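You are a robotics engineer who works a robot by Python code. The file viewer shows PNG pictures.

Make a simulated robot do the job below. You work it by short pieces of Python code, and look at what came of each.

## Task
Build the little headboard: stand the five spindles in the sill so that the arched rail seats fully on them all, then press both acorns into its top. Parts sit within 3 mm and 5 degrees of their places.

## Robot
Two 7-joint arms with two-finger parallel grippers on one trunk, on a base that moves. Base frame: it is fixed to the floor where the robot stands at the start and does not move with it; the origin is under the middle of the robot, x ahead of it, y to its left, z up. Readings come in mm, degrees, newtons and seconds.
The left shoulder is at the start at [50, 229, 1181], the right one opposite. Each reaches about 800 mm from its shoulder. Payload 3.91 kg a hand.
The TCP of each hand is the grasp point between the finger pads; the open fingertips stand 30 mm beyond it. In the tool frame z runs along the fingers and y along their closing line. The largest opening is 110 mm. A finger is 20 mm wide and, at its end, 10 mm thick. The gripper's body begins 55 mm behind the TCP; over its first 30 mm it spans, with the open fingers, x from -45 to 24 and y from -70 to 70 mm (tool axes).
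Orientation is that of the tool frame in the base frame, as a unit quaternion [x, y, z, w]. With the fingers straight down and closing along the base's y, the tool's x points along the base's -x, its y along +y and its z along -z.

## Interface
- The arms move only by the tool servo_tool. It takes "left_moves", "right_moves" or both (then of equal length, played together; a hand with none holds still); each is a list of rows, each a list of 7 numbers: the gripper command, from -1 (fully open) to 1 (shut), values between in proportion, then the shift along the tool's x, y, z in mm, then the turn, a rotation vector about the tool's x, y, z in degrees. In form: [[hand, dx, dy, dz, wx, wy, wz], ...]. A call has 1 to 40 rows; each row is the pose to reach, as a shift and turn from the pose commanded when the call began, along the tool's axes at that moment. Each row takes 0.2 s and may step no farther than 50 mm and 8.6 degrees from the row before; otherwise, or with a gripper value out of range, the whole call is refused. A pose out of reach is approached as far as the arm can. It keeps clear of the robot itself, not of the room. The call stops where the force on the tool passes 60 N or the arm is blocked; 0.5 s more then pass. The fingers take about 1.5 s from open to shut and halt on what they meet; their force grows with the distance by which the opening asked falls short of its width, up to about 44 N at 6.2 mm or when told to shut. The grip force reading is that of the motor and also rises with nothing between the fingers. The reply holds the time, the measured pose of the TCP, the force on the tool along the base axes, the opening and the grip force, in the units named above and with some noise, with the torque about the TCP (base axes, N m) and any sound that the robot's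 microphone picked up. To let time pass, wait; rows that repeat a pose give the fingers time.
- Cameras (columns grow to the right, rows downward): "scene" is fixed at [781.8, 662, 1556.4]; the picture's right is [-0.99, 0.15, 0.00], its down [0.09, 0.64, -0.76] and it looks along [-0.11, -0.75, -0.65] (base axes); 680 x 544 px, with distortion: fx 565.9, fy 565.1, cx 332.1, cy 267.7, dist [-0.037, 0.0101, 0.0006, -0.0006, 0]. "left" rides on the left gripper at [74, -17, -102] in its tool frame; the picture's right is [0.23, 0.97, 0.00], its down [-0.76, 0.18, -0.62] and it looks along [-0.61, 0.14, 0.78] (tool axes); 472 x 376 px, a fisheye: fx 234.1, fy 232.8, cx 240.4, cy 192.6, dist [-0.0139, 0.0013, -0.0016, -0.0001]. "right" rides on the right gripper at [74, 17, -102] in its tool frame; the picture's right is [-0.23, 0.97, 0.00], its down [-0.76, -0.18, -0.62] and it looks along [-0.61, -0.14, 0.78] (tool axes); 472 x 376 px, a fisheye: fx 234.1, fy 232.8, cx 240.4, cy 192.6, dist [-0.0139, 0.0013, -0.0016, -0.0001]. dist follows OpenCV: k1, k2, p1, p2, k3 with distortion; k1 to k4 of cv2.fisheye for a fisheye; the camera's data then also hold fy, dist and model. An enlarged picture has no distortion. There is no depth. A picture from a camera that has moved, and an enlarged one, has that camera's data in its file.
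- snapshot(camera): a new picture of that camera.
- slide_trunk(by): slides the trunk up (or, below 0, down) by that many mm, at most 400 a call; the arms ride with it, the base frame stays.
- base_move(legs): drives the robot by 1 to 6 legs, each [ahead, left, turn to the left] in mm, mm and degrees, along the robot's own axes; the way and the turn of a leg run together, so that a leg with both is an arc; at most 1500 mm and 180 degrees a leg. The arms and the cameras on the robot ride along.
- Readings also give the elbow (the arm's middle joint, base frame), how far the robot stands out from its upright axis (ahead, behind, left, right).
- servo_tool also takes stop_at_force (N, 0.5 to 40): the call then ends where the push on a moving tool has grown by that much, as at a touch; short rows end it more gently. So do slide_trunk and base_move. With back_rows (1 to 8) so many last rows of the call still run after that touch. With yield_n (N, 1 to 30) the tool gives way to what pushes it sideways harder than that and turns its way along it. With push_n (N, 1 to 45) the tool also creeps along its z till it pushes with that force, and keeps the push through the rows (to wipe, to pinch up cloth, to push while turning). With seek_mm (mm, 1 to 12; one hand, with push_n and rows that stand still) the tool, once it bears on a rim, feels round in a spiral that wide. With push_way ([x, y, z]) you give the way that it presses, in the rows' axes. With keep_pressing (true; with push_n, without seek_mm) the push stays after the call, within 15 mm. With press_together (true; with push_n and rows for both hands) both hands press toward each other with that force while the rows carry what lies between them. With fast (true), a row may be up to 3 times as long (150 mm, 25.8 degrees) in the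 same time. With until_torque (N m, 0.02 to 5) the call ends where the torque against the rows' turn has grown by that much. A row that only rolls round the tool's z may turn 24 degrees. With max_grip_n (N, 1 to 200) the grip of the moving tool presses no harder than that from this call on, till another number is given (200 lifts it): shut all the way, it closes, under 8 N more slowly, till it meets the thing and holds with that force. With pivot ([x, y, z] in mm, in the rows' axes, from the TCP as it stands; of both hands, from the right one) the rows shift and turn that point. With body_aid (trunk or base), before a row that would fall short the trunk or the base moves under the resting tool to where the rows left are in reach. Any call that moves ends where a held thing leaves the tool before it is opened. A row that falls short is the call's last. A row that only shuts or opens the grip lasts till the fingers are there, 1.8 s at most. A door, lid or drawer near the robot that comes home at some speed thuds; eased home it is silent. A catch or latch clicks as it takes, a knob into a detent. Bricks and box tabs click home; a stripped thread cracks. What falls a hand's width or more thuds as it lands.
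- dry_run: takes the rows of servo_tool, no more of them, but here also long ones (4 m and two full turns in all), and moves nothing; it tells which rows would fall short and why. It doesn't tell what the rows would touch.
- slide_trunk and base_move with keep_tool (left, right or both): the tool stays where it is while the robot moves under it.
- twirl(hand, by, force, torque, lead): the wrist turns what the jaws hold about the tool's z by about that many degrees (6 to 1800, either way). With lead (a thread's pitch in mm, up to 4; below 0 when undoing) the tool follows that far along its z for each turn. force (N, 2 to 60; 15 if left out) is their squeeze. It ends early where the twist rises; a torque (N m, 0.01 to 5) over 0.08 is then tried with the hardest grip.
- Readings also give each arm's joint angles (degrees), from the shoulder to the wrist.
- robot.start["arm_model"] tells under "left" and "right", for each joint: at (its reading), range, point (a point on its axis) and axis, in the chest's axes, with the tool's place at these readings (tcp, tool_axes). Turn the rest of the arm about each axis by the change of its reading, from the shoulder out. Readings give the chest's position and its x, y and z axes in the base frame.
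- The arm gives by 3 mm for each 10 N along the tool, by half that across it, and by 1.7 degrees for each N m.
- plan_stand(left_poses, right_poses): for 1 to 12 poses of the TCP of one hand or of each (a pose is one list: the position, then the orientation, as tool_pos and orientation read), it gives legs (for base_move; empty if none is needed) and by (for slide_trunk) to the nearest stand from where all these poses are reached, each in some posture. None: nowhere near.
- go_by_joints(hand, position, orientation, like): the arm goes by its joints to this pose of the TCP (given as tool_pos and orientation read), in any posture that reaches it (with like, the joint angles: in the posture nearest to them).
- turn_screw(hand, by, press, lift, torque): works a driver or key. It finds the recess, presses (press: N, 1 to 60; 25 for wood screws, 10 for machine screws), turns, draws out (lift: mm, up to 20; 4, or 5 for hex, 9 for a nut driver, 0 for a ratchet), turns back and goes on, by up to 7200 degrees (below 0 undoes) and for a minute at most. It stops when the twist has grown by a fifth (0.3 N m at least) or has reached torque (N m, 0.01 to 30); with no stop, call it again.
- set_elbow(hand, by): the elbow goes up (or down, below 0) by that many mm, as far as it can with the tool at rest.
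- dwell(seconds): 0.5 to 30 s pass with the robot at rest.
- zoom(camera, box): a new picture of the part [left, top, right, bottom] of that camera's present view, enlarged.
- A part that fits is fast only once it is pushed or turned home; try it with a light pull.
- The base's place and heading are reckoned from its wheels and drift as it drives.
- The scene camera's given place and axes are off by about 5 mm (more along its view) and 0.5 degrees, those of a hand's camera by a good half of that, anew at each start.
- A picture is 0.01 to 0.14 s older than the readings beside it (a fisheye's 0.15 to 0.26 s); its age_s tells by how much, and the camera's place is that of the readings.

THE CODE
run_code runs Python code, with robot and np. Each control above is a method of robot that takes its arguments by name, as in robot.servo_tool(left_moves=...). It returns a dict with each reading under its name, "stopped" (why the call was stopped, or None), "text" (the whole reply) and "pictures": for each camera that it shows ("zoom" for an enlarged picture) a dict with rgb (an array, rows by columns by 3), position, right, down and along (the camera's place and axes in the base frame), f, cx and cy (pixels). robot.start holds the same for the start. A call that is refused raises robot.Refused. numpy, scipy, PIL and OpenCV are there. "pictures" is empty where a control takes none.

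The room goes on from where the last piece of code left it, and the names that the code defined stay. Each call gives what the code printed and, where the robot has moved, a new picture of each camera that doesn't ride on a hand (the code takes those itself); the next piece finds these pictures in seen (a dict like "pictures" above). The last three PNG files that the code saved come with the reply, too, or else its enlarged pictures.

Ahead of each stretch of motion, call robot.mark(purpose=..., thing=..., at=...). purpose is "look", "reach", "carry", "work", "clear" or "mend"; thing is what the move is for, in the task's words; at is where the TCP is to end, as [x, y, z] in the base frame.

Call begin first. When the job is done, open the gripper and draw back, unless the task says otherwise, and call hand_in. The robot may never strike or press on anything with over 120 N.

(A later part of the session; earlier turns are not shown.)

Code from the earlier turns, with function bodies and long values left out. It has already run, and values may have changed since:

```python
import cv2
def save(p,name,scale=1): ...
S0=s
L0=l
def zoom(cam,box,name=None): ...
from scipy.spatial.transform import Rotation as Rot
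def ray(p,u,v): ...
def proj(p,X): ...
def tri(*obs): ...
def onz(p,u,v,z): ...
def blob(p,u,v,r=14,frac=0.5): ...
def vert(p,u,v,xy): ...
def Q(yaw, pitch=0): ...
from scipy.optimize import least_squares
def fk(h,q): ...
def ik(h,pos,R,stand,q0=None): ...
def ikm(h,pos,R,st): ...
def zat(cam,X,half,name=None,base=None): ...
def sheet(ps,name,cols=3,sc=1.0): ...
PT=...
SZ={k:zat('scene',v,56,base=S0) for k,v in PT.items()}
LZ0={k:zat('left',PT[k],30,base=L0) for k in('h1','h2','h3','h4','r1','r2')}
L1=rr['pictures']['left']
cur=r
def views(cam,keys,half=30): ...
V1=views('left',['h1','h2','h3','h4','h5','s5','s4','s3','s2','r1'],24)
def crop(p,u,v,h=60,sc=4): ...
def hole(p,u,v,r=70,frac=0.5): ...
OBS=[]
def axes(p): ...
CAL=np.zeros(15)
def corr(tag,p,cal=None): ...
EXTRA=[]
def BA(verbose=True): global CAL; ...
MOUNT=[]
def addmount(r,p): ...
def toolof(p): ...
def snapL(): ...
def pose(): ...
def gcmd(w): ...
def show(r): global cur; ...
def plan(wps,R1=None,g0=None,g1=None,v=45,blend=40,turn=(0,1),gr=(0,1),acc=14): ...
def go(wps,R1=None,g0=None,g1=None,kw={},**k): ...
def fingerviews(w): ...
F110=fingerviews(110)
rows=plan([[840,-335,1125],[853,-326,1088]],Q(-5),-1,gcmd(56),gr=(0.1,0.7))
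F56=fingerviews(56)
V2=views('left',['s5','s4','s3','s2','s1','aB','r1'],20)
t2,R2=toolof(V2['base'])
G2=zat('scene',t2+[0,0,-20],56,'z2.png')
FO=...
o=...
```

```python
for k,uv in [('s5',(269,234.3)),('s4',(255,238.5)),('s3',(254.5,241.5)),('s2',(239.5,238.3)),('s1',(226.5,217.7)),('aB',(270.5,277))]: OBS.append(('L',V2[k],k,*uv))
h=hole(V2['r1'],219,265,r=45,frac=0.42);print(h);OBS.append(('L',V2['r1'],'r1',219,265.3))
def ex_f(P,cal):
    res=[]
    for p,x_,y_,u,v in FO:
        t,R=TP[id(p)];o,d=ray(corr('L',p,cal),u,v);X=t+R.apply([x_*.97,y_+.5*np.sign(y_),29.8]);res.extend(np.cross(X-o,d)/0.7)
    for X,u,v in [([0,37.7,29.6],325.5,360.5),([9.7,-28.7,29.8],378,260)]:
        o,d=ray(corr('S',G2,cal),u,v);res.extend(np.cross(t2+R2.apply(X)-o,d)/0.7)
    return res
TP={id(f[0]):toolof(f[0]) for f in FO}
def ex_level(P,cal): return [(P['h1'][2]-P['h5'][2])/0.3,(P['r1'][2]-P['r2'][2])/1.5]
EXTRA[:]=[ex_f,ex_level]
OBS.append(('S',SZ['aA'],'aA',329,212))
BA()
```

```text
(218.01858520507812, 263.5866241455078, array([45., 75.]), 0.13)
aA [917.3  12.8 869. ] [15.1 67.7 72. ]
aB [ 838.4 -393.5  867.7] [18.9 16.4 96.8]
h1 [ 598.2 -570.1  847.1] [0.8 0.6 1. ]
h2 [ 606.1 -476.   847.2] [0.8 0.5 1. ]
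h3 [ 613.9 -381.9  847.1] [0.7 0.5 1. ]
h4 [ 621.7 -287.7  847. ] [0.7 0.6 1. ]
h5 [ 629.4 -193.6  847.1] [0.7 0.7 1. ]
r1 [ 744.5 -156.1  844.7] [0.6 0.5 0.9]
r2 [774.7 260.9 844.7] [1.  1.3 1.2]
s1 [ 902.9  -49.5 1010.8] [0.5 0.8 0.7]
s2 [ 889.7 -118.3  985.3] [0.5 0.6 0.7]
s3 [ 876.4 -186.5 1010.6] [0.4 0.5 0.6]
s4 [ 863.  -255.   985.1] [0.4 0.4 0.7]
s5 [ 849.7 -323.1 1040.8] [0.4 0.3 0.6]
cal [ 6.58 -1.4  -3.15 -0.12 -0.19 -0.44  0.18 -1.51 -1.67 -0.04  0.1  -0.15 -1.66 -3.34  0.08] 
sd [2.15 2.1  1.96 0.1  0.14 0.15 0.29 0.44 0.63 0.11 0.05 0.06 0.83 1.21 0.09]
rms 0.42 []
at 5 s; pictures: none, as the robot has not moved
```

```python
g=corr('S',G2);print(vert(g,361,452,PT['s5']),vert(g,367,484,PT['s5']))
rows=plan([[849.7,-323.1,1068],[849.7,-323.1,995]],Q(-5),gcmd(56),gcmd(44),v=25,acc=10,blend=10,gr=(0.5,1))
rows.append([1]+rows[-1][1:])
show(robot.servo_tool(left_moves=rows))
save(snapL(),'l.png',2)
```

```text
[ 850.4 -323.1 1007.1] [ 849.9 -323.1  995.4]
t 7.4 stop None pos [ 850.1 -323.7  995. ] ypr [-5.02 -0.05 -0.11] F [-0.3, 0.0, -0.4] M [-0.01, 0.0, 0.02] w 30.7 g 44.4 
 q [93.3, 37.3, -95.3, 66.0, -86.2, 87.9, -125.7] el [681.5, -76.0, 1192.2] chest [209.6, -262.7, 1181.5]
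  >> left joints allow a turn about the tool's z of: [40.0, -300.0]
at 7 s; pictures: scene, l.png
```

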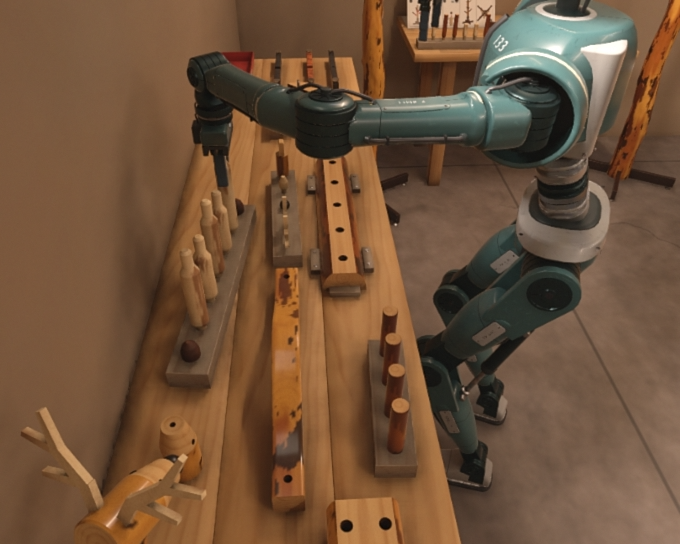

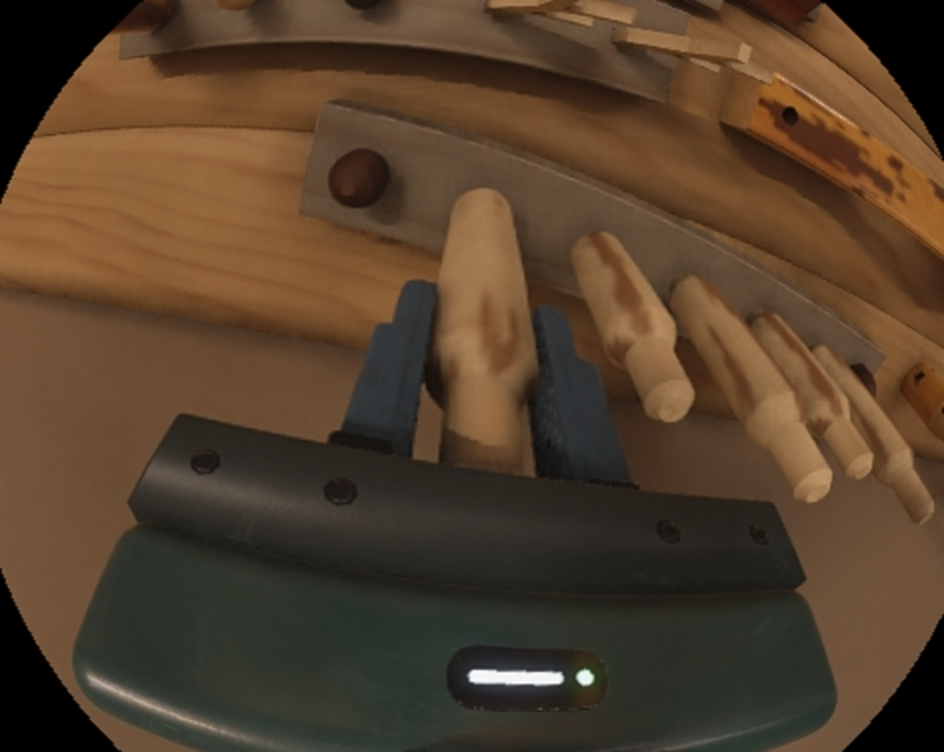

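```python
V3=views('left',['s4','s3','s2','s1','aB','r1'],20)
sheet([V3[k] for k in ['s4','s3','s2','s1','aB','r1']],'z1.png')
robot.mark(purpose='carry',thing='tall spindle',at=[614,-382,1010])
go([[850.1,-323.7,1145],[614,-382,1145],[614,-382,1052]],Q(-5),1,blend=[70,60],acc=11)
V4=views('left',['h1','h2','h3','h4','h5','r1'],20)
sheet([V4[k] for k in ['h1','h2','h3','h4','h5','r1']],'z2.png')
G4=zat('scene',PT['h3']+[0,0,30],56,'z3.png')
```

```text
t 10.7 stop None pos [ 614.1 -382.2 1052.2] ypr [-5.12 -0.08 -0.13] F [0.0, 0.5, -1.3] M [0.01, 0.0, -0.03] w 30.6 g 44.0 
 q [102.5, 34.7, -93.2, 109.8, -79.1, 90.2, -79.4] el [677.3, -87.2, 1236.8] chest [209.7, -262.7, 1181.1]
  >> left joints allow a turn about the tool's z of: [90.0, -270.0]
at 11 s; pictures: scene, z1.png, z2.png, z3.png
```

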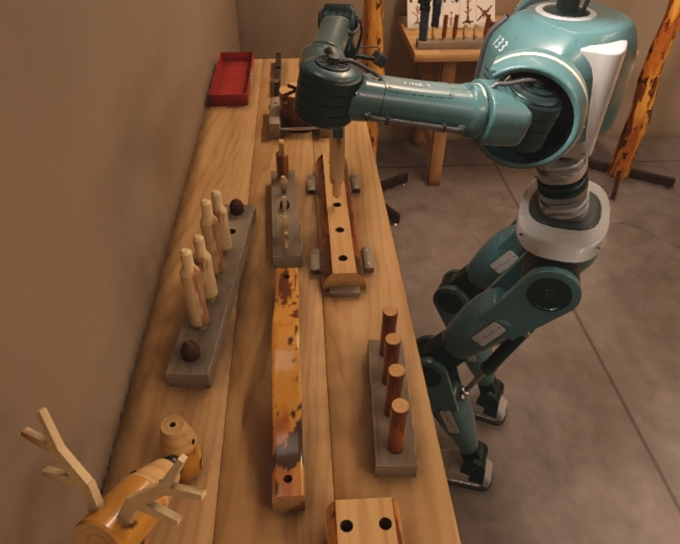

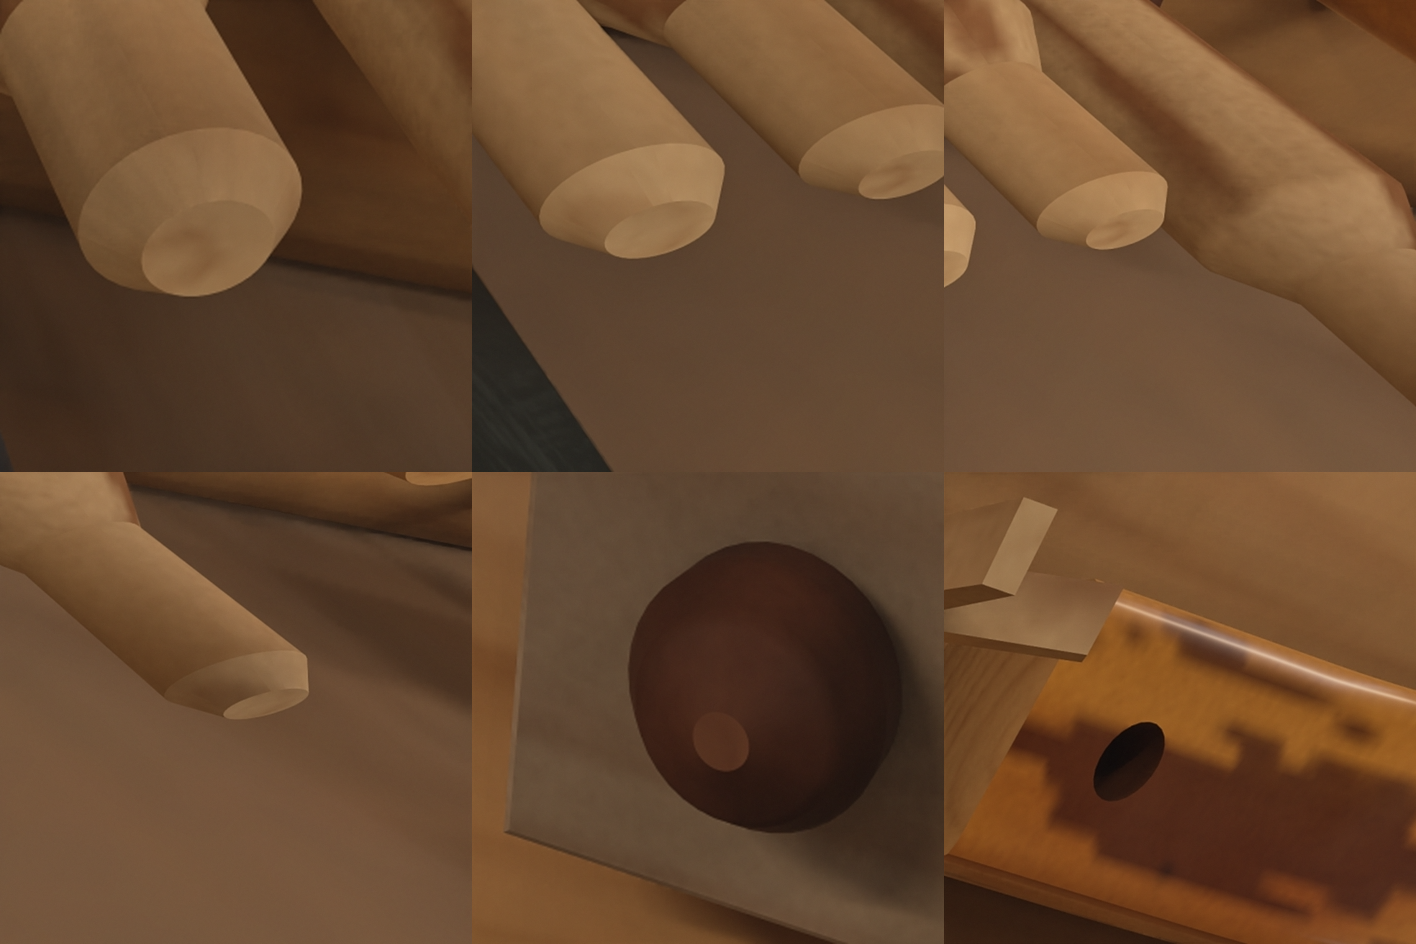

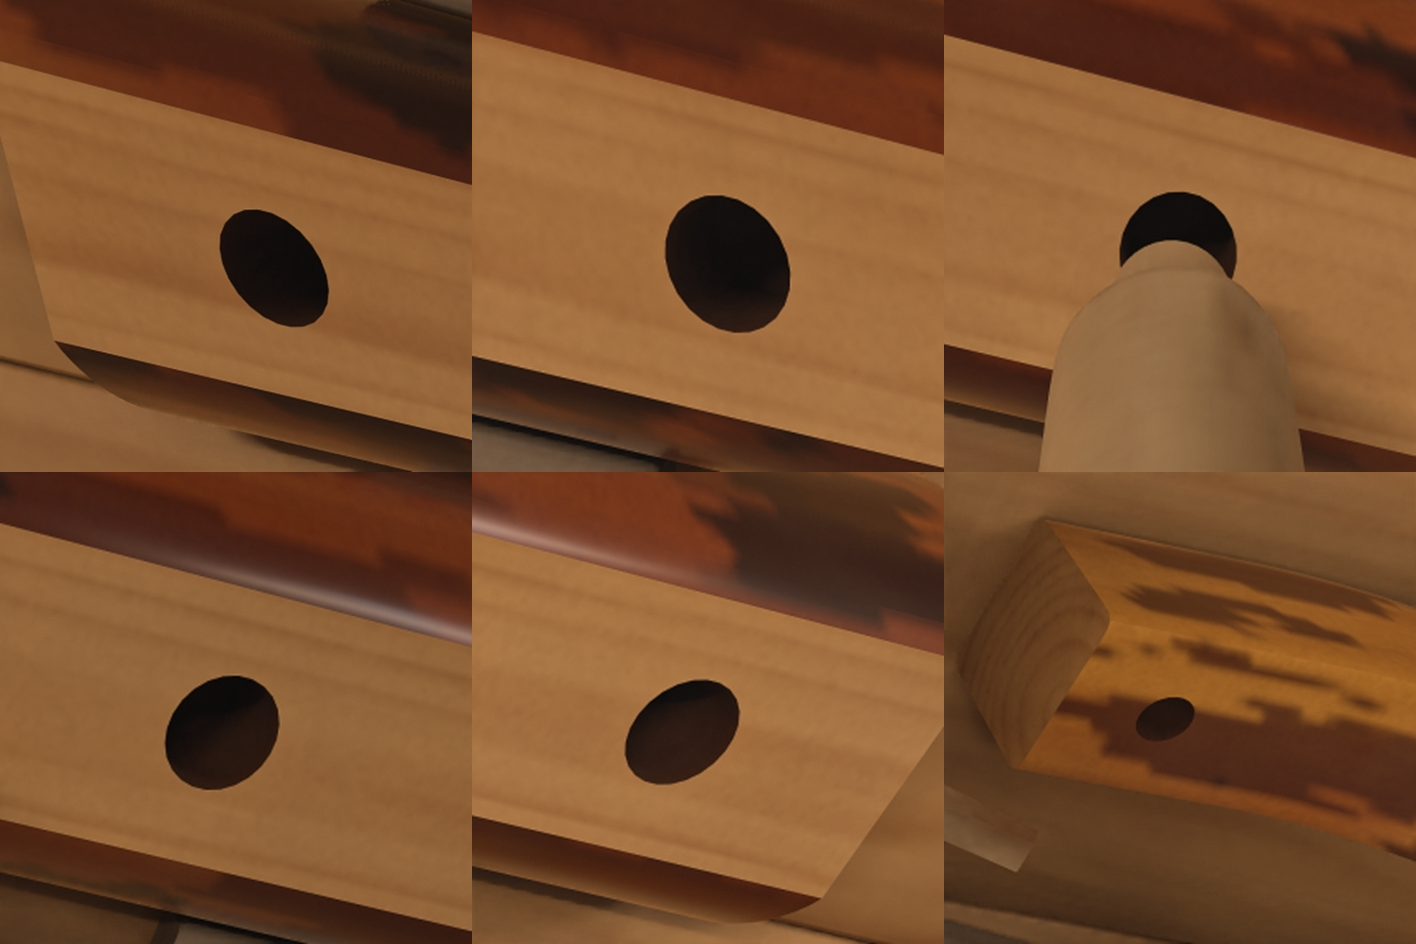

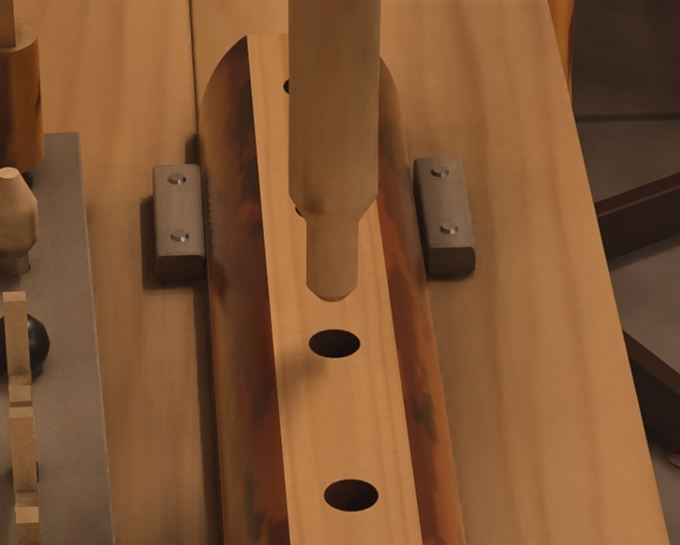

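```python
for k,uv in [('s4',(207,248)),('s3',(188.5,229.5)),('s2',(180.5,229.5)),('s1',(266,231.5)),('aB',(249,269.5)),('r1',(184.7,289.5))]: OBS.append(('L',V3[k],k,*uv))
for k,uv in [('h1',(274,268)),('h2',(256,263)),('h4',(222,260)),('h5',(210,260))]:
    h=hole(V4[k],*uv,r=95,frac=.6);OBS.append(('L',V4[k],k,h[0],h[1]))
OBS.append(('L',V4['r1'],'r1',220.7,247))
BA()
print(tri((corr('S',G4),332.2,283),(corr('L',V4['h3']),229,302)))
def circ(p,tag,img,C,r,col=(0,255,0),sc=1):
    q=corr(tag,p)
    for a in np.linspace(0,2*np.pi,24,endpoint=False):
        u,v=proj(q,np.array(C)+[r*np.cos(a),r*np.sin(a),0]);cv2.circle(img,(int(round((u+.5)*sc-.5)),int(round((v+.5)*sc-.5))),1,col,-1)
def over(p,tag,cs,sc=2):
    im=cv2.resize(p['rgb'],None,fx=sc,fy=sc,interpolation=cv2.INTER_CUBIC)
    for i,(C,r) in enumerate(cs): circ(p,tag,im,C,r,[(0,255,0),(0,200,255),(255,0,255)][i%3],sc)
    return im
t,R=toolof(V4['base']);cs=[(PT['h3'],9.1),(t+R.apply([0,0,182]),9)];print(cs)
sheet([over(V4['h3'],'L',cs)[250:800,200:750],over(G4,'S',cs)[300:850,400:950]],'z1.png')
```

```text
aA [917.8  13.6 868.4] [15.1 67.7 72. ]
aB [ 836.8 -392.5  875.2] [0.9 0.8 3.4]
h1 [ 597.4 -570.7  846.4] [0.5 0.5 0.8]
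h2 [ 605.3 -476.2  846.5] [0.5 0.4 0.9]
h3 [ 613.5 -382.   846.3] [0.5 0.4 0.9]
h4 [ 621.2 -287.5  846.2] [0.4 0.4 0.8]
h5 [ 629.  -193.3  846.3] [0.5 0.5 0.8]
r1 [ 744.4 -155.8  843.8] [0.4 0.4 0.7]
r2 [775.  262.2 843.6] [0.9 0.9 1. ]
s1 [ 903.3  -49.1 1010.2] [0.4 0.7 0.5]
s2 [ 890.  -118.1  984.8] [0.4 0.5 0.5]
s3 [ 876.6 -186.5 1010.2] [0.4 0.5 0.5]
s4 [ 863.3 -255.1  984.7] [0.4 0.4 0.6]
s5 [ 849.8 -323.4 1040.5] [0.4 0.3 0.6]
cal [ 6.64 -1.39 -4.75 -0.11 -0.22 -0.44  0.01 -1.31 -1.93  0.02  0.06 -0.16 -2.4  -1.34  0.02] 
sd [1.93 1.9  1.62 0.09 0.12 0.13 0.27 0.3  0.54 0.05 0.04 0.04 0.54 0.83 0.08]
rms 0.62 []
(array([ 613.8, -382.6,  872.4]), [0.2, 0.2])
[(array([ 613.4519984 , -381.97406043,  846.33946377]), 9.1), (array([ 614.34031279, -382.62545272,  870.21625421]), 9)]
at 11 s; pictures: z1.png
```

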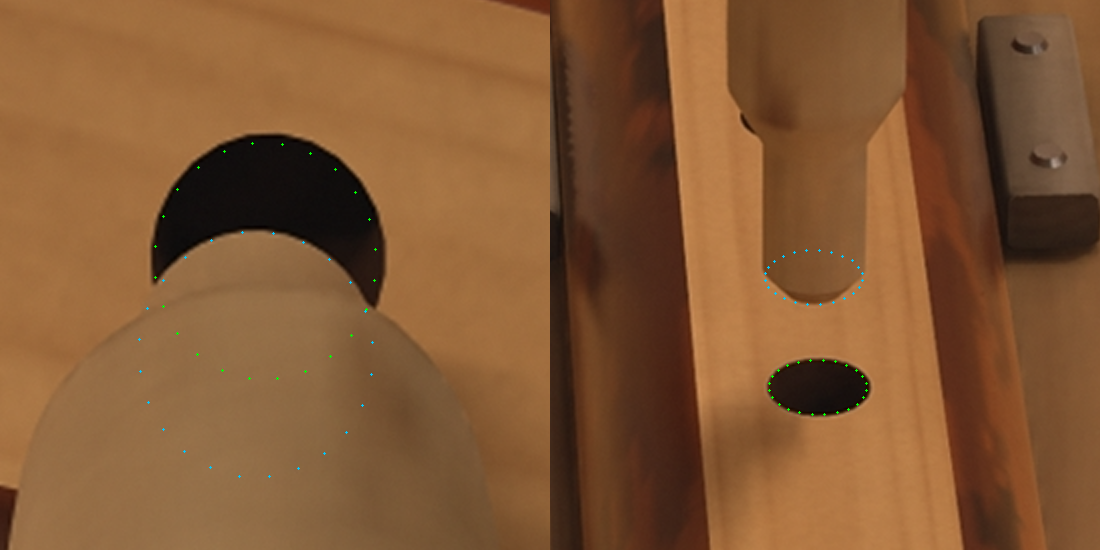

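```python
go([[613.5,-381.7,1036],[613.5,-381.7,992]],Q(-5),1,v=10,acc=8,blend=5,kw=dict(stop_at_force=20))
G5=zat('scene',PT['h3']+[0,0,30],56,'z3.png')
```

```text
t 13.9 stop stopped in row 7 (left hand): the force on the tool changed by as much as was asked; the commanded pose now lies on the row's line, as far along as the tool got pos [ 612.8 -381.2 1001.1] ypr [-5.07 -0.26 -0.08] F [0.3, 0.7, 3.0] M [0.1, -0.05, 0.01] w 30.6 g 43.4 
 q [97.7, 34.8, -97.2, 111.2, -85.3, 85.2, -78.4] el [680.0, -90.2, 1214.8] chest [209.3, -262.5, 1181.7]
  >> left joints allow a turn about the tool's z of: [90.0, -250.0]
  >> stopped in row 7 (left hand): the force on the tool changed by as much as was asked; the commanded pose now lies on the row's line, as far along as the tool got
at 14 s; pictures: scene, z3.png
```

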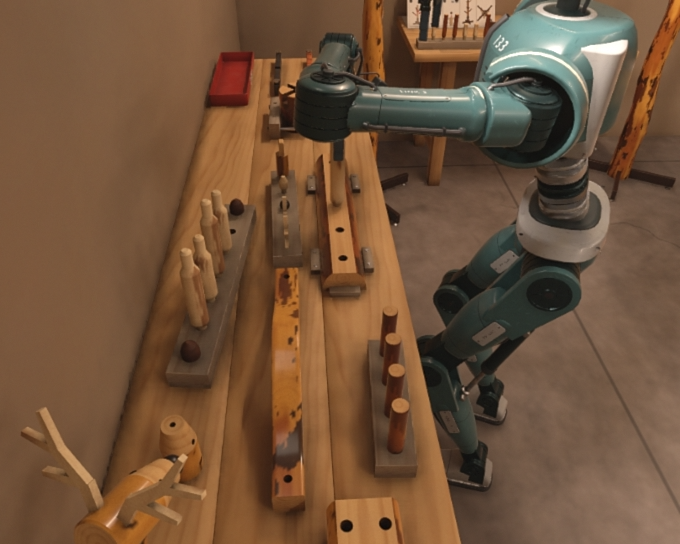

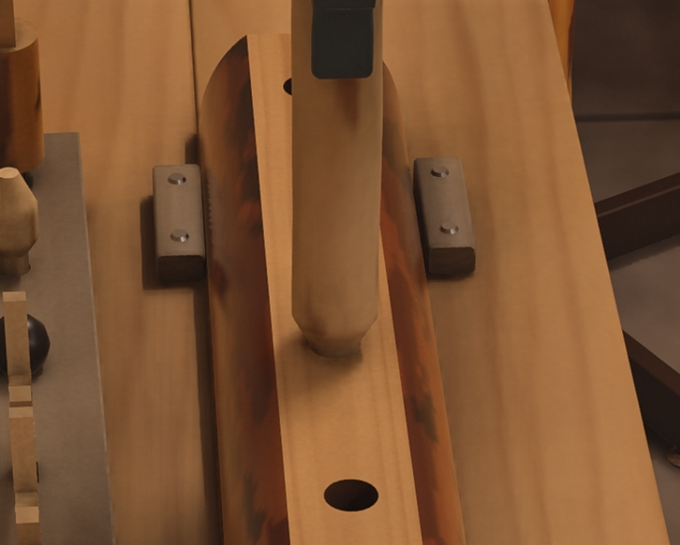

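```python
robot.mark(purpose='work',thing='tall spindle',at=[613.5,-381.7,1000])
show(robot.servo_tool(left_moves=[[1,0,0,0,0,0,0]]*4,push_n=35))
G6=zat('scene',PT['h3']+[0,0,30],56);sheet([G5,G6],'z3.png')
```

```text
t 14.8 stop None pos [ 612.4 -382.4 1000.9] ypr [-5.09 -0.49 -0.06] F [-0.1, 3.3, 34.6] M [0.41, 0.02, -0.02] w 30.7 g 43.9 
 q [97.4, 34.6, -97.1, 111.0, -85.7, 85.2, -78.4] el [679.5, -88.8, 1213.9] chest [208.8, -262.0, 1180.8]
  >> left joints allow a turn about the tool's z of: [90.0, -250.0]
at 15 s; pictures: scene, z3.png
```

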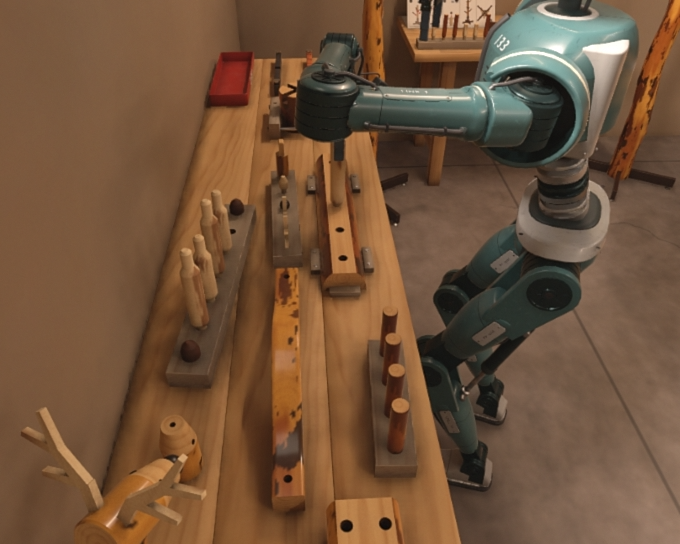

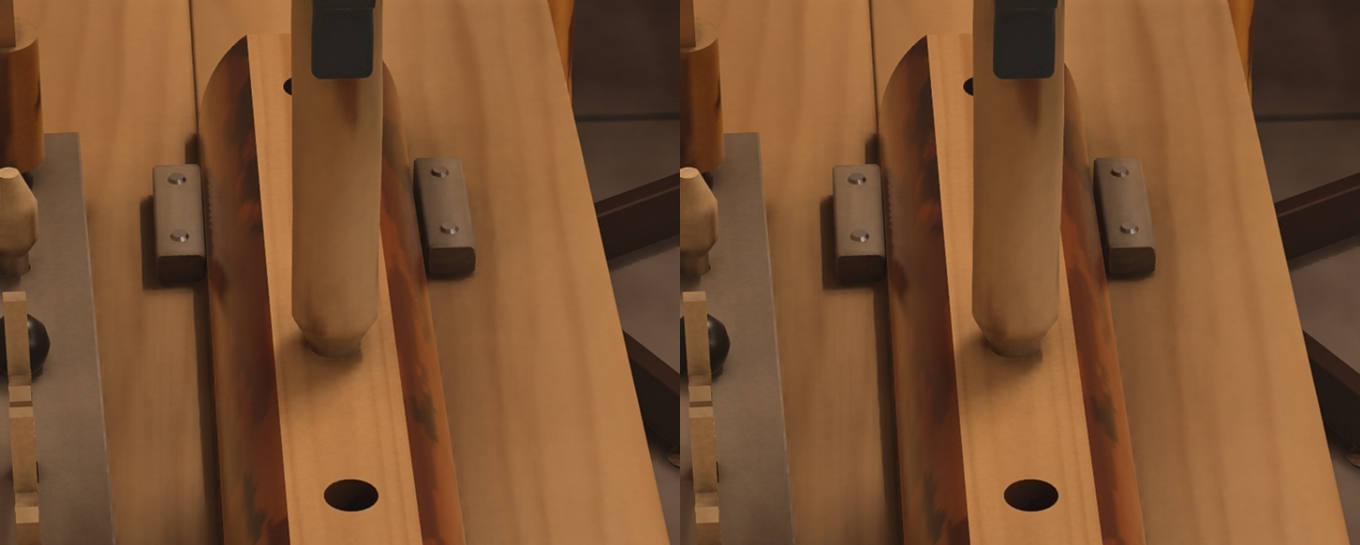

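```python
show(robot.servo_tool(left_moves=[[1,0,0,-2,0,0,0]]*3))
```

```text
t 15.5 stop None pos [ 613.3 -381.4 1001.4] ypr [-5.07 -0.29 -0.16] F [-0.5, 1.7, 30.5] M [0.39, 0.11, -0.01] w 30.6 g 44.1 
 q [97.4, 34.7, -97.1, 110.9, -85.5, 85.2, -78.6] el [679.0, -90.3, 1215.6] chest [209.1, -262.1, 1180.4]
  >> left joints allow a turn about the tool's z of: [90.0, -250.0]
at 16 s; pictures: scene
```

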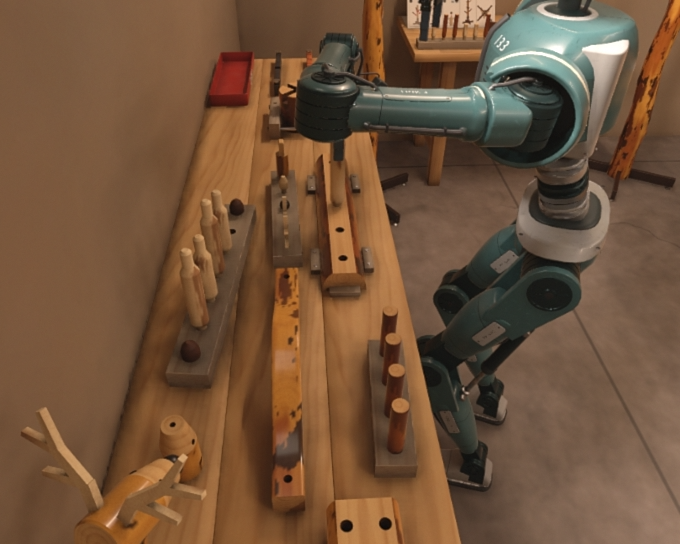

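```python
show(robot.servo_tool(left_moves=[[1,0,0,-7,0,0,0]]+[[1,0,0,-11.5,0,0,0]]*3))
```

```text
t 16.4 stop None pos [ 613.6 -380.2 1001.2] ypr [-5.   -0.28 -0.14] F [0.7, -0.3, 3.8] M [0.02, -0.04, 0.02] w 30.6 g 44.0 
 q [97.5, 34.9, -96.9, 111.2, -85.4, 85.3, -78.4] el [677.4, -90.1, 1211.5] chest [209.7, -262.6, 1181.7]
  >> left joints allow a turn about the tool's z of: [90.0, -250.0]
at 16 s; pictures: scene
```

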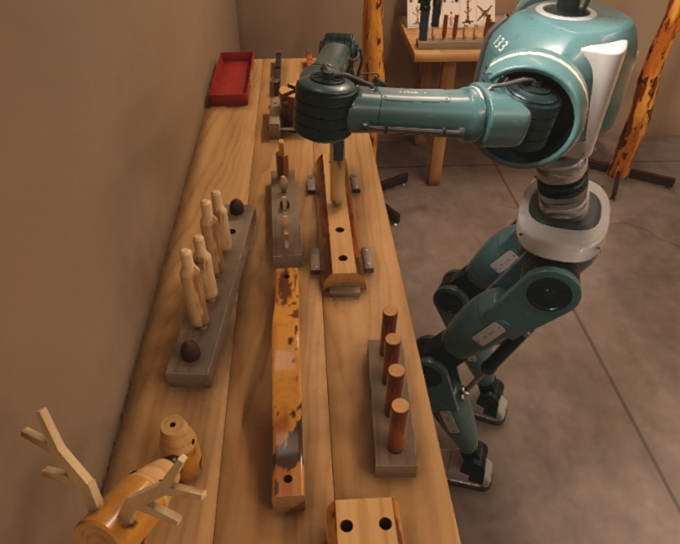

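```python
show(robot.servo_tool(left_moves=[[1,0,0,-3.7,0,0,0]]*3))
G7=zat('scene',PT['h3']+[0,0,30],56);sheet([G6,G7],'z3.png')
```

```text
t 17.2 stop None pos [ 613.5 -381.9 1001.8] ypr [-5.03 -0.07 -0.1 ] F [0.7, 0.0, -1.4] M [0.02, 0.01, 0.0] w 30.6 g 44.4 
 q [97.6, 34.9, -96.8, 111.2, -85.1, 85.5, -78.4] el [677.4, -90.1, 1211.5] chest [210.0, -262.7, 1181.9]
  >> left joints allow a turn about the tool's z of: [90.0, -250.0]
at 17 s; pictures: scene, z3.png
```

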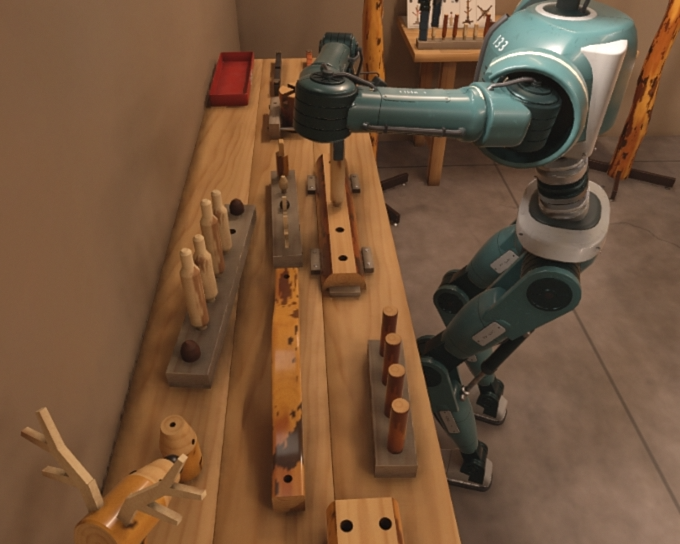

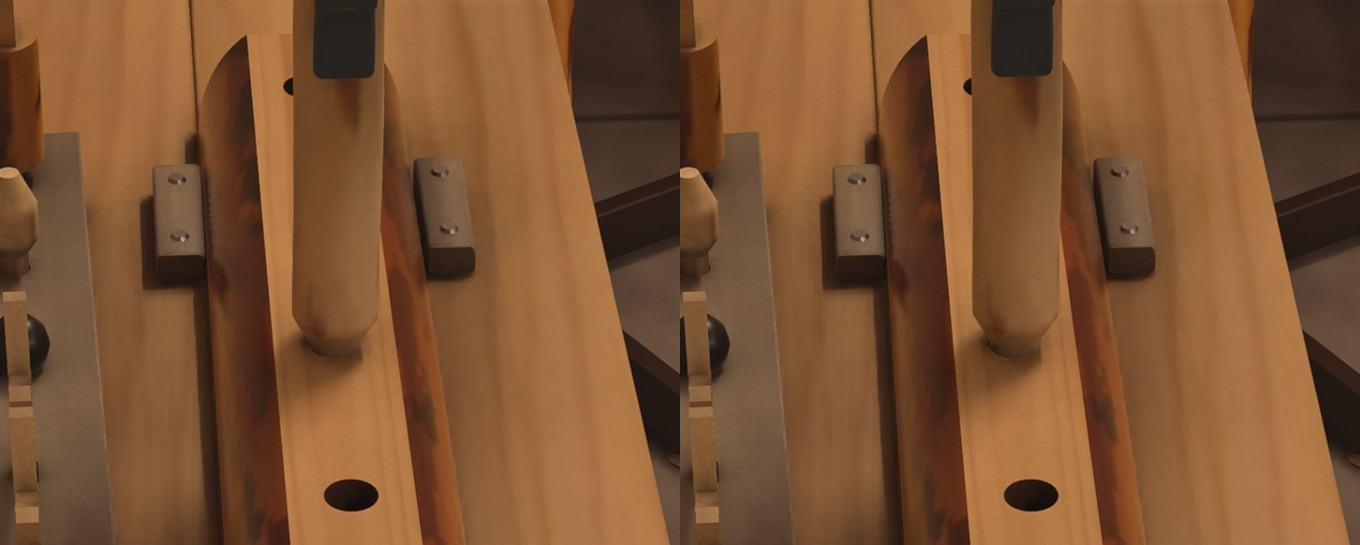

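```python
def release_and_reach(thing,nxt,key,zclear,pre=[]):
    t,R=pose();s=PT[key]
    robot.mark(purpose='clear',thing=thing,at=[float(t[0]),float(t[1]),float(zclear)])
    last=pre[-1][1:] if pre else [0]*6
    show(robot.servo_tool(left_moves=pre+[[gcmd(50)]+last]))
    tgt=[float(s[0]),float(s[1]),float(s[2]-46)]
    robot.mark(purpose='reach',thing=nxt,at=tgt)
    t,R=pose()
    rows=plan([[t[0],t[1],zclear+30],[s[0],s[1],max(s[2]+75,1085)],tgt],Q(-5),gcmd(50),blend=[35,40],acc=11)
    show(robot.servo_tool(left_moves=rows))
    print('err',(pose()[0]-tgt).round(1))
release_and_reach('tall spindle','medium spindle','s3',1085,pre=[[1,0,0,2,0,0,0]])
save(snapL(),'l.png',2)
```

```text
t 17.9 stop None pos [ 613.9 -381.1 1000.5] ypr [-5.07 -0.13 -0.06] F [0.1, -0.2, -0.4] M [-0.02, 0.01, 0.0] w 49.6 g 0.1 
 q [97.4, 34.9, -96.9, 111.2, -85.4, 85.3, -78.4] el [677.4, -90.1, 1211.5] chest [209.9, -262.7, 1181.9]
  >> left joints allow a turn about the tool's z of: [90.0, -250.0]
t 22.0 stop None pos [ 875.5 -182.9  962.7] ypr [-5.07 -0.13 -0.05] F [0.7, 0.4, -0.4] M [0.0, 0.02, -0.02] w 49.6 g 0.1 
 q [90.4, 56.3, -96.0, 73.3, -88.2, 84.5, -137.4] el [658.6, 22.2, 1177.8] chest [210.0, -262.7, 1181.6]
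  >> left joints allow a turn about the tool's z of: [30.0, -310.0]
err [-1.1  3.5 -1.5]
at 22 s; pictures: scene, l.png
```

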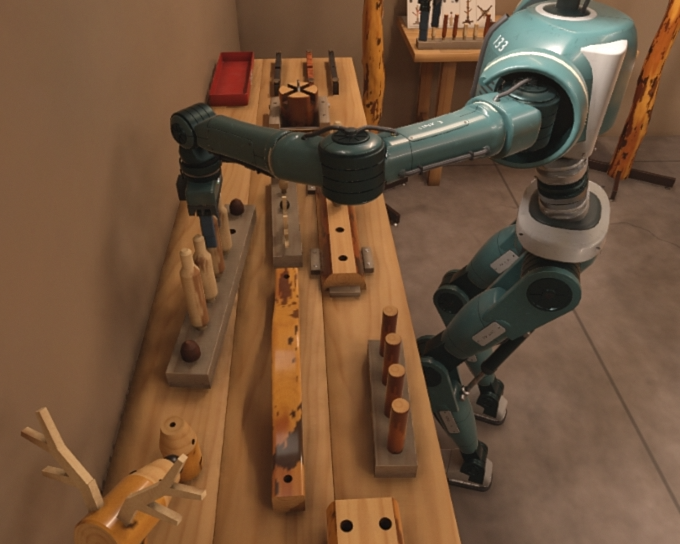

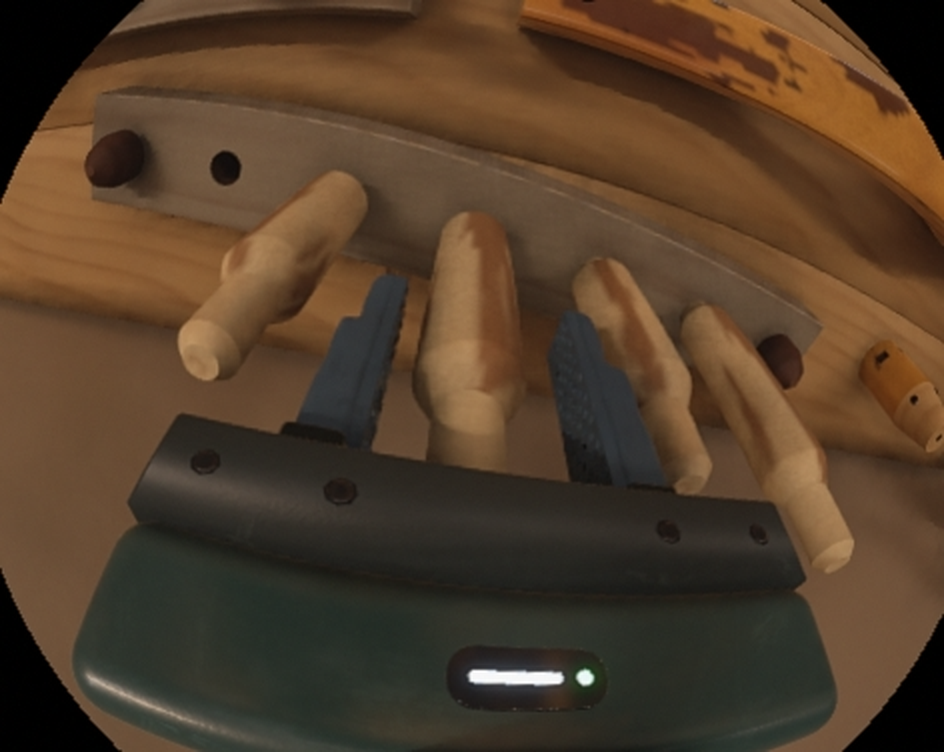

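```python
V5=views('left',['s4','s2','s1','aB','aA'],20)
sheet([over(V5[k],'L',[(PT[k],5.5 if k[0]=='s' else 3.2)],1) for k in ['s4','s2','s1','aB','aA']],'z1.png')
for i in range(4):
    rr=robot.snapshot(camera='left');print(rr['pictures']['left']['position'],rr['text'][:200])
print(np.array([m[0] for m in MOUNT]).round(1))
```

```text
[ 800.2 -194.5 1064.3] taken
[ 800.2 -194.5 1064.3] taken
[ 800.2 -194.5 1064.3] taken
[ 800.2 -194.5 1064.3] taken
[[  72.3  -17.8 -101.6]
 [  72.9  -18.4 -101.1]
 [  74.2  -18.  -103.3]
 [  73.6  -17.9 -102.9]
 [  73.2  -18.7 -101.9]
 [  73.6  -18.8 -101.6]
 [  74.1  -19.6 -102.6]
 [  73.7  -18.3 -102.3]
 [  74.   -17.6 -101.9]
 [  74.6  -18.  -101. ]
 [  74.3  -18.8 -100.3]
 [  74.7  -17.4 -100.3]]
at 22 s; pictures: z1.png
```

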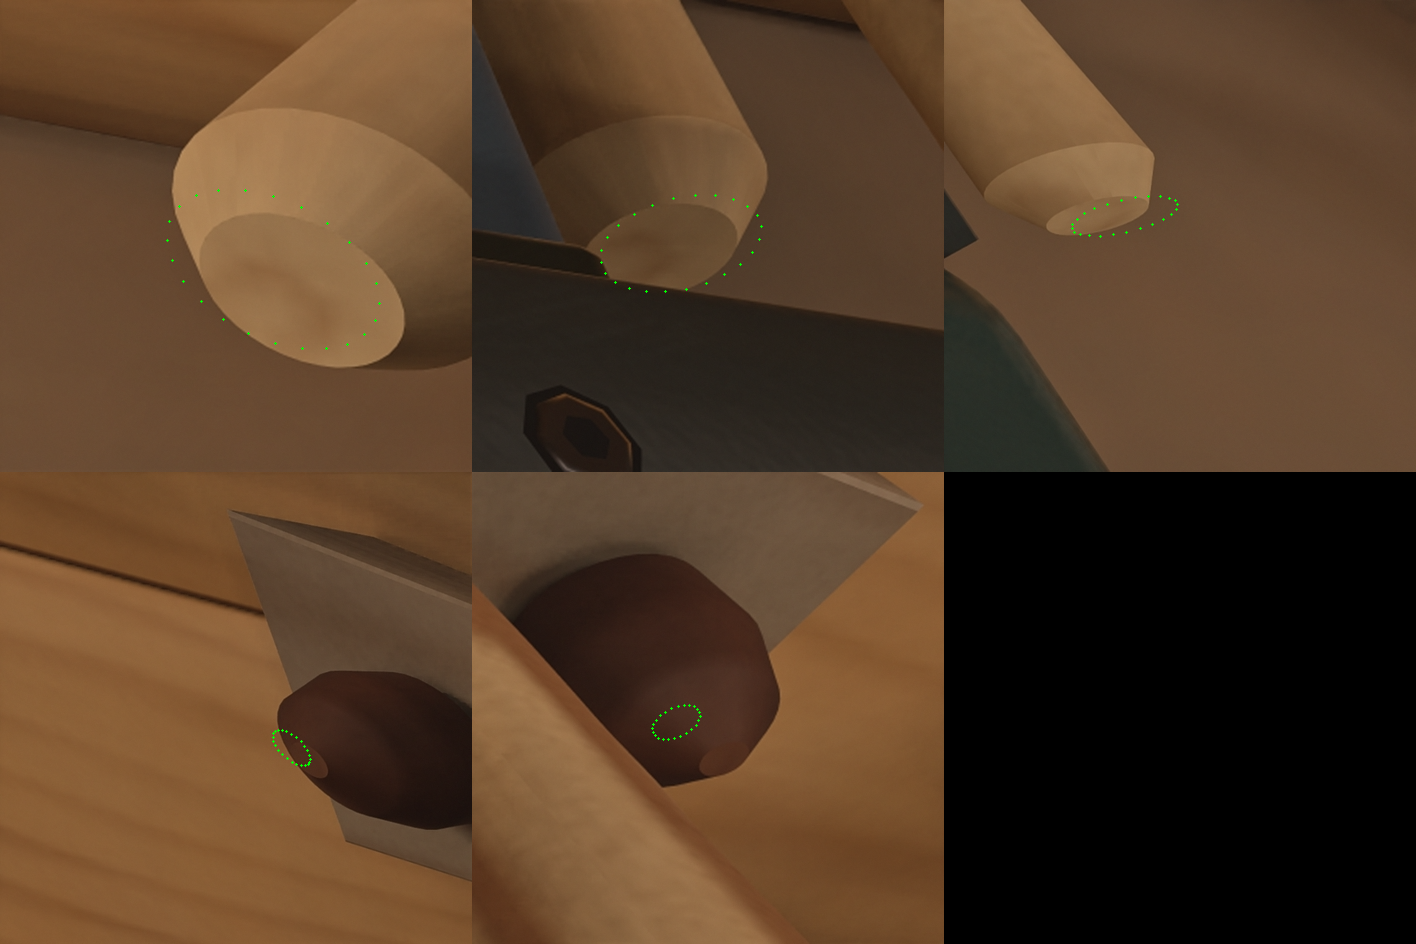

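```python
def pose():
    t,R=toolof(snapL());R2_=Rot.from_quat(cur['left_orientation'])
    return (t+np.array(cur['left_tool_pos']))/2,Rot.concatenate([R,R2_]).mean()
def close_at(tgt,R1,w=40,kw={}):
    t,R=pose();d=R.inv().apply(np.array(tgt)-t);rv=(R.inv()*R1).as_rotvec(degrees=True)
    if np.linalg.norm(rv)<0.3: rv=rv*0
    row=[float(x) for x in(*d,*rv)]
    rows=[[gcmd(w)]+row,[1]+row] if np.linalg.norm(d[:2])>0.8 or abs(d[2])>2 else [[1,0,0,0,0,0,0]]
    show(robot.servo_tool(left_moves=rows,**kw))
close_at(PT['s3']-[0,0,46],Q(-5));GRIP=pose()[0];print(GRIP)
save(snapL(),'l.png',2)
```

```text
t 22.7 stop None pos [ 876.6 -186.4  966. ] ypr [-4.97  0.42  0.02] F [0.3, -0.1, 0.4] M [0.04, -0.06, 0.04] w 30.7 g 43.8 
 q [90.5, 55.5, -95.8, 72.3, -87.9, 85.2, -137.5] el [658.2, 18.1, 1183.5] chest [210.0, -262.5, 1181.6]
  >> left joints allow a turn about the tool's z of: [30.0, -310.0]
[ 876.45315682 -186.60236316  965.53440057]
at 23 s; pictures: scene, l.png
```

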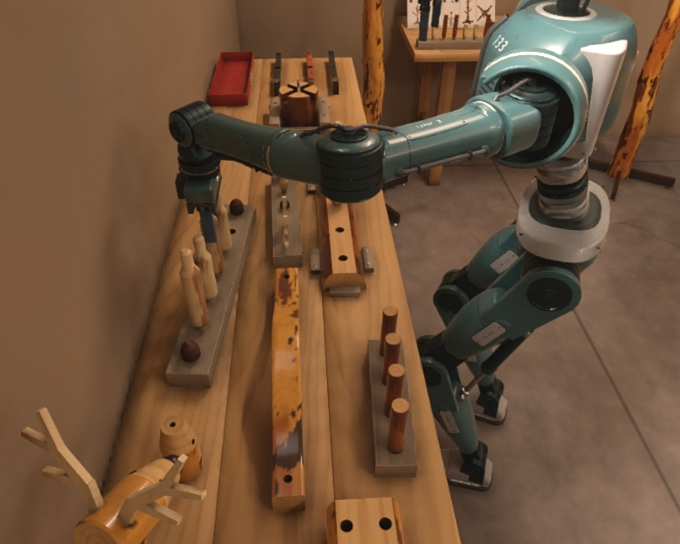

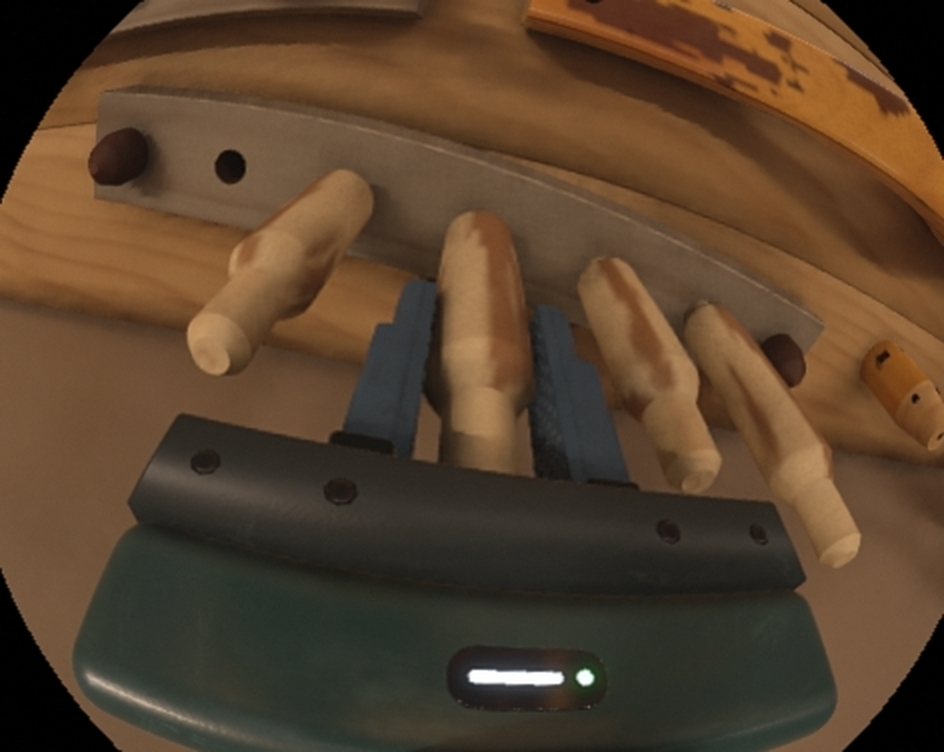

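```python
def carry(thing,hk,via,L):
    # L: TCP to the spindle's lower end
    t,R=pose();h=PT[hk];zc=950+L
    robot.mark(purpose='carry',thing=thing,at=[float(h[0]),float(h[1]),float(816+L)])
    go([[t[0],t[1],zc]]+[[*v,zc] for v in via]+[[h[0],h[1],zc],[h[0],h[1],846+14+L]],None,1,blend=60,acc=11)
    return look(hk,L)
def look(hk,L):
    h=PT[hk];V=views('left',[hk],20);G=zat('scene',h+[0,0,30],56)
    t,R=pose();cs=[(h,9.8),([h[0],h[1],t[2]-L+5],9.5)];print('tcp-hole',(t-h).round(1))
    sheet([over(V[hk],'L',cs)[150:850,150:850],over(G,'S',cs)[200:900,330:1030]],'z1.png')
    return V,G
Ls=GRIP[2]-809.7
V6,G6=carry('medium spindle','h2',[(790,-230),(700,-450)],Ls)
```

```text
t 26.6 stop None pos [ 604.5 -480.3 1012.8] ypr [-4.97  0.14  0.15] F [-0.1, 0.8, -0.2] M [0.0, 0.02, 0.02] w 30.6 g 44.5 
 q [97.3, 16.7, -95.4, 91.5, -82.9, 86.6, -79.9] el [662.7, -186.7, 1218.8] chest [210.0, -262.7, 1182.1]
  >> left joints allow a turn about the tool's z of: [90.0, -280.0]
tcp-hole [ -0.7  -3.8 166.4]
at 27 s; pictures: scene, z1.png
```

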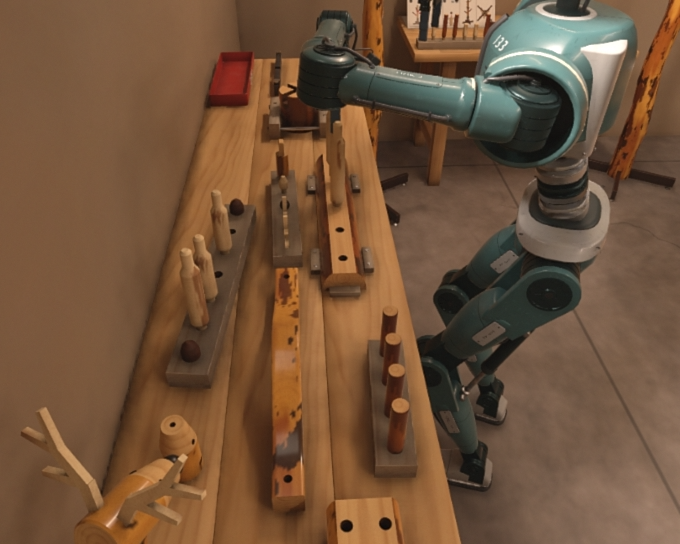

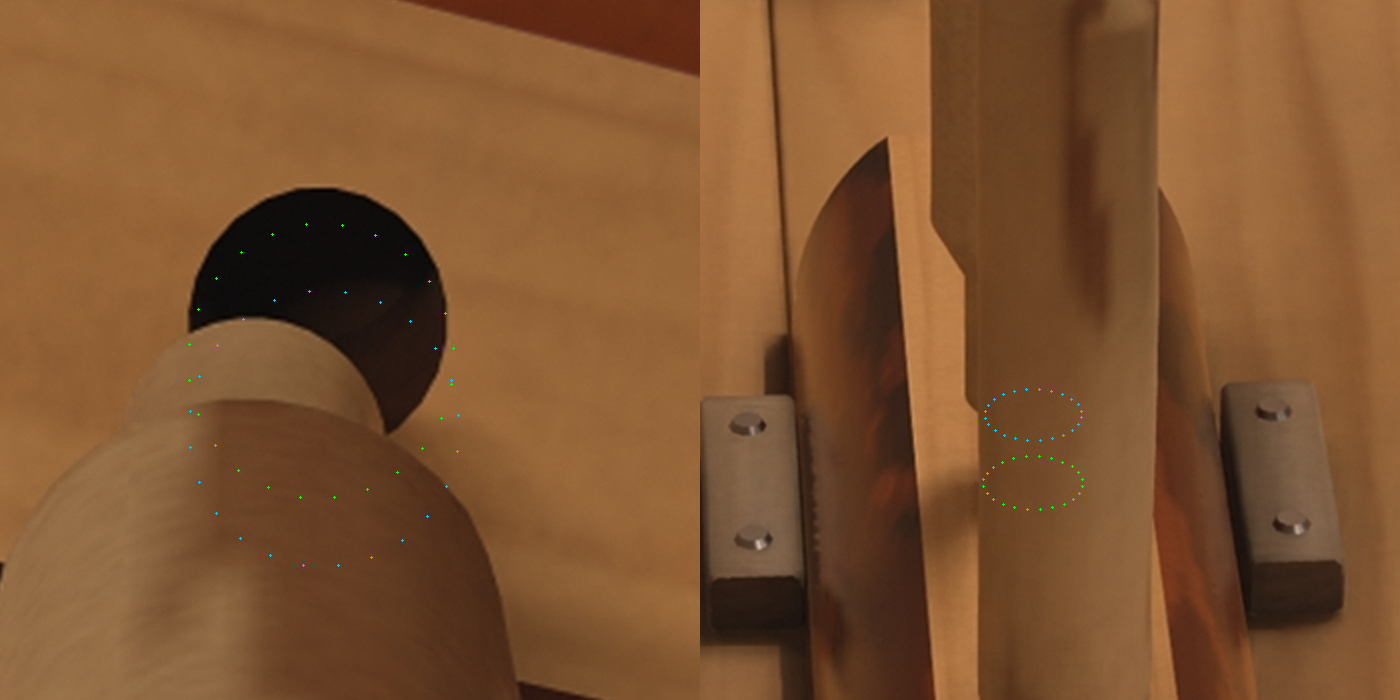

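```python
for k in('h4','h5'):
    G=zat('scene',PT[k],56,base=S0);h=hole(G,*proj(corr('S',G),PT[k]));print(k,onz(corr('S',G),h[0],h[1],846.3)-PT[k])
V=views('left',['h1','h4','h5'],20)
for k in('h1',):
    g=corr('L',V[k]);h=hole(V[k],*proj(g,PT[k]),r=110,frac=.6);print(k,onz(g,h[0],h[1],846.3)-PT[k],h)
print(cur['left_tool_pos'],cur['left_orientation'],(Rot.from_quat(cur['left_orientation'])*Q(0).inv()).as_euler('zyx',degrees=True))
save(V['base'],'l.png',2)
t,R=pose();G=zat('scene',t+[0,0,-30],56)
save({'rgb':over(G,'S',[(t+R.apply([0,0,30]),16),(t+R.apply([0,0,100]),16),(PT['h3']+[0,0,200.5],5.5)],2)},'z1.png')
```

```text
h4 [-0.10892472  0.13077158  0.14549047]
h5 [0.0811672  0.34961082 0.00332111]
h1 [-2.72343962  0.75298721 -0.08108976] (263.0463180541992, 250.95455932617188, array([126.9, 159.3]), 0.0)
[604.8, -479.7, 1013.0] [0.044, 0.999, 0.001, -0.001] [-5.04393005  0.10944168  0.11952659]
at 27 s; pictures: l.png, z1.png
```

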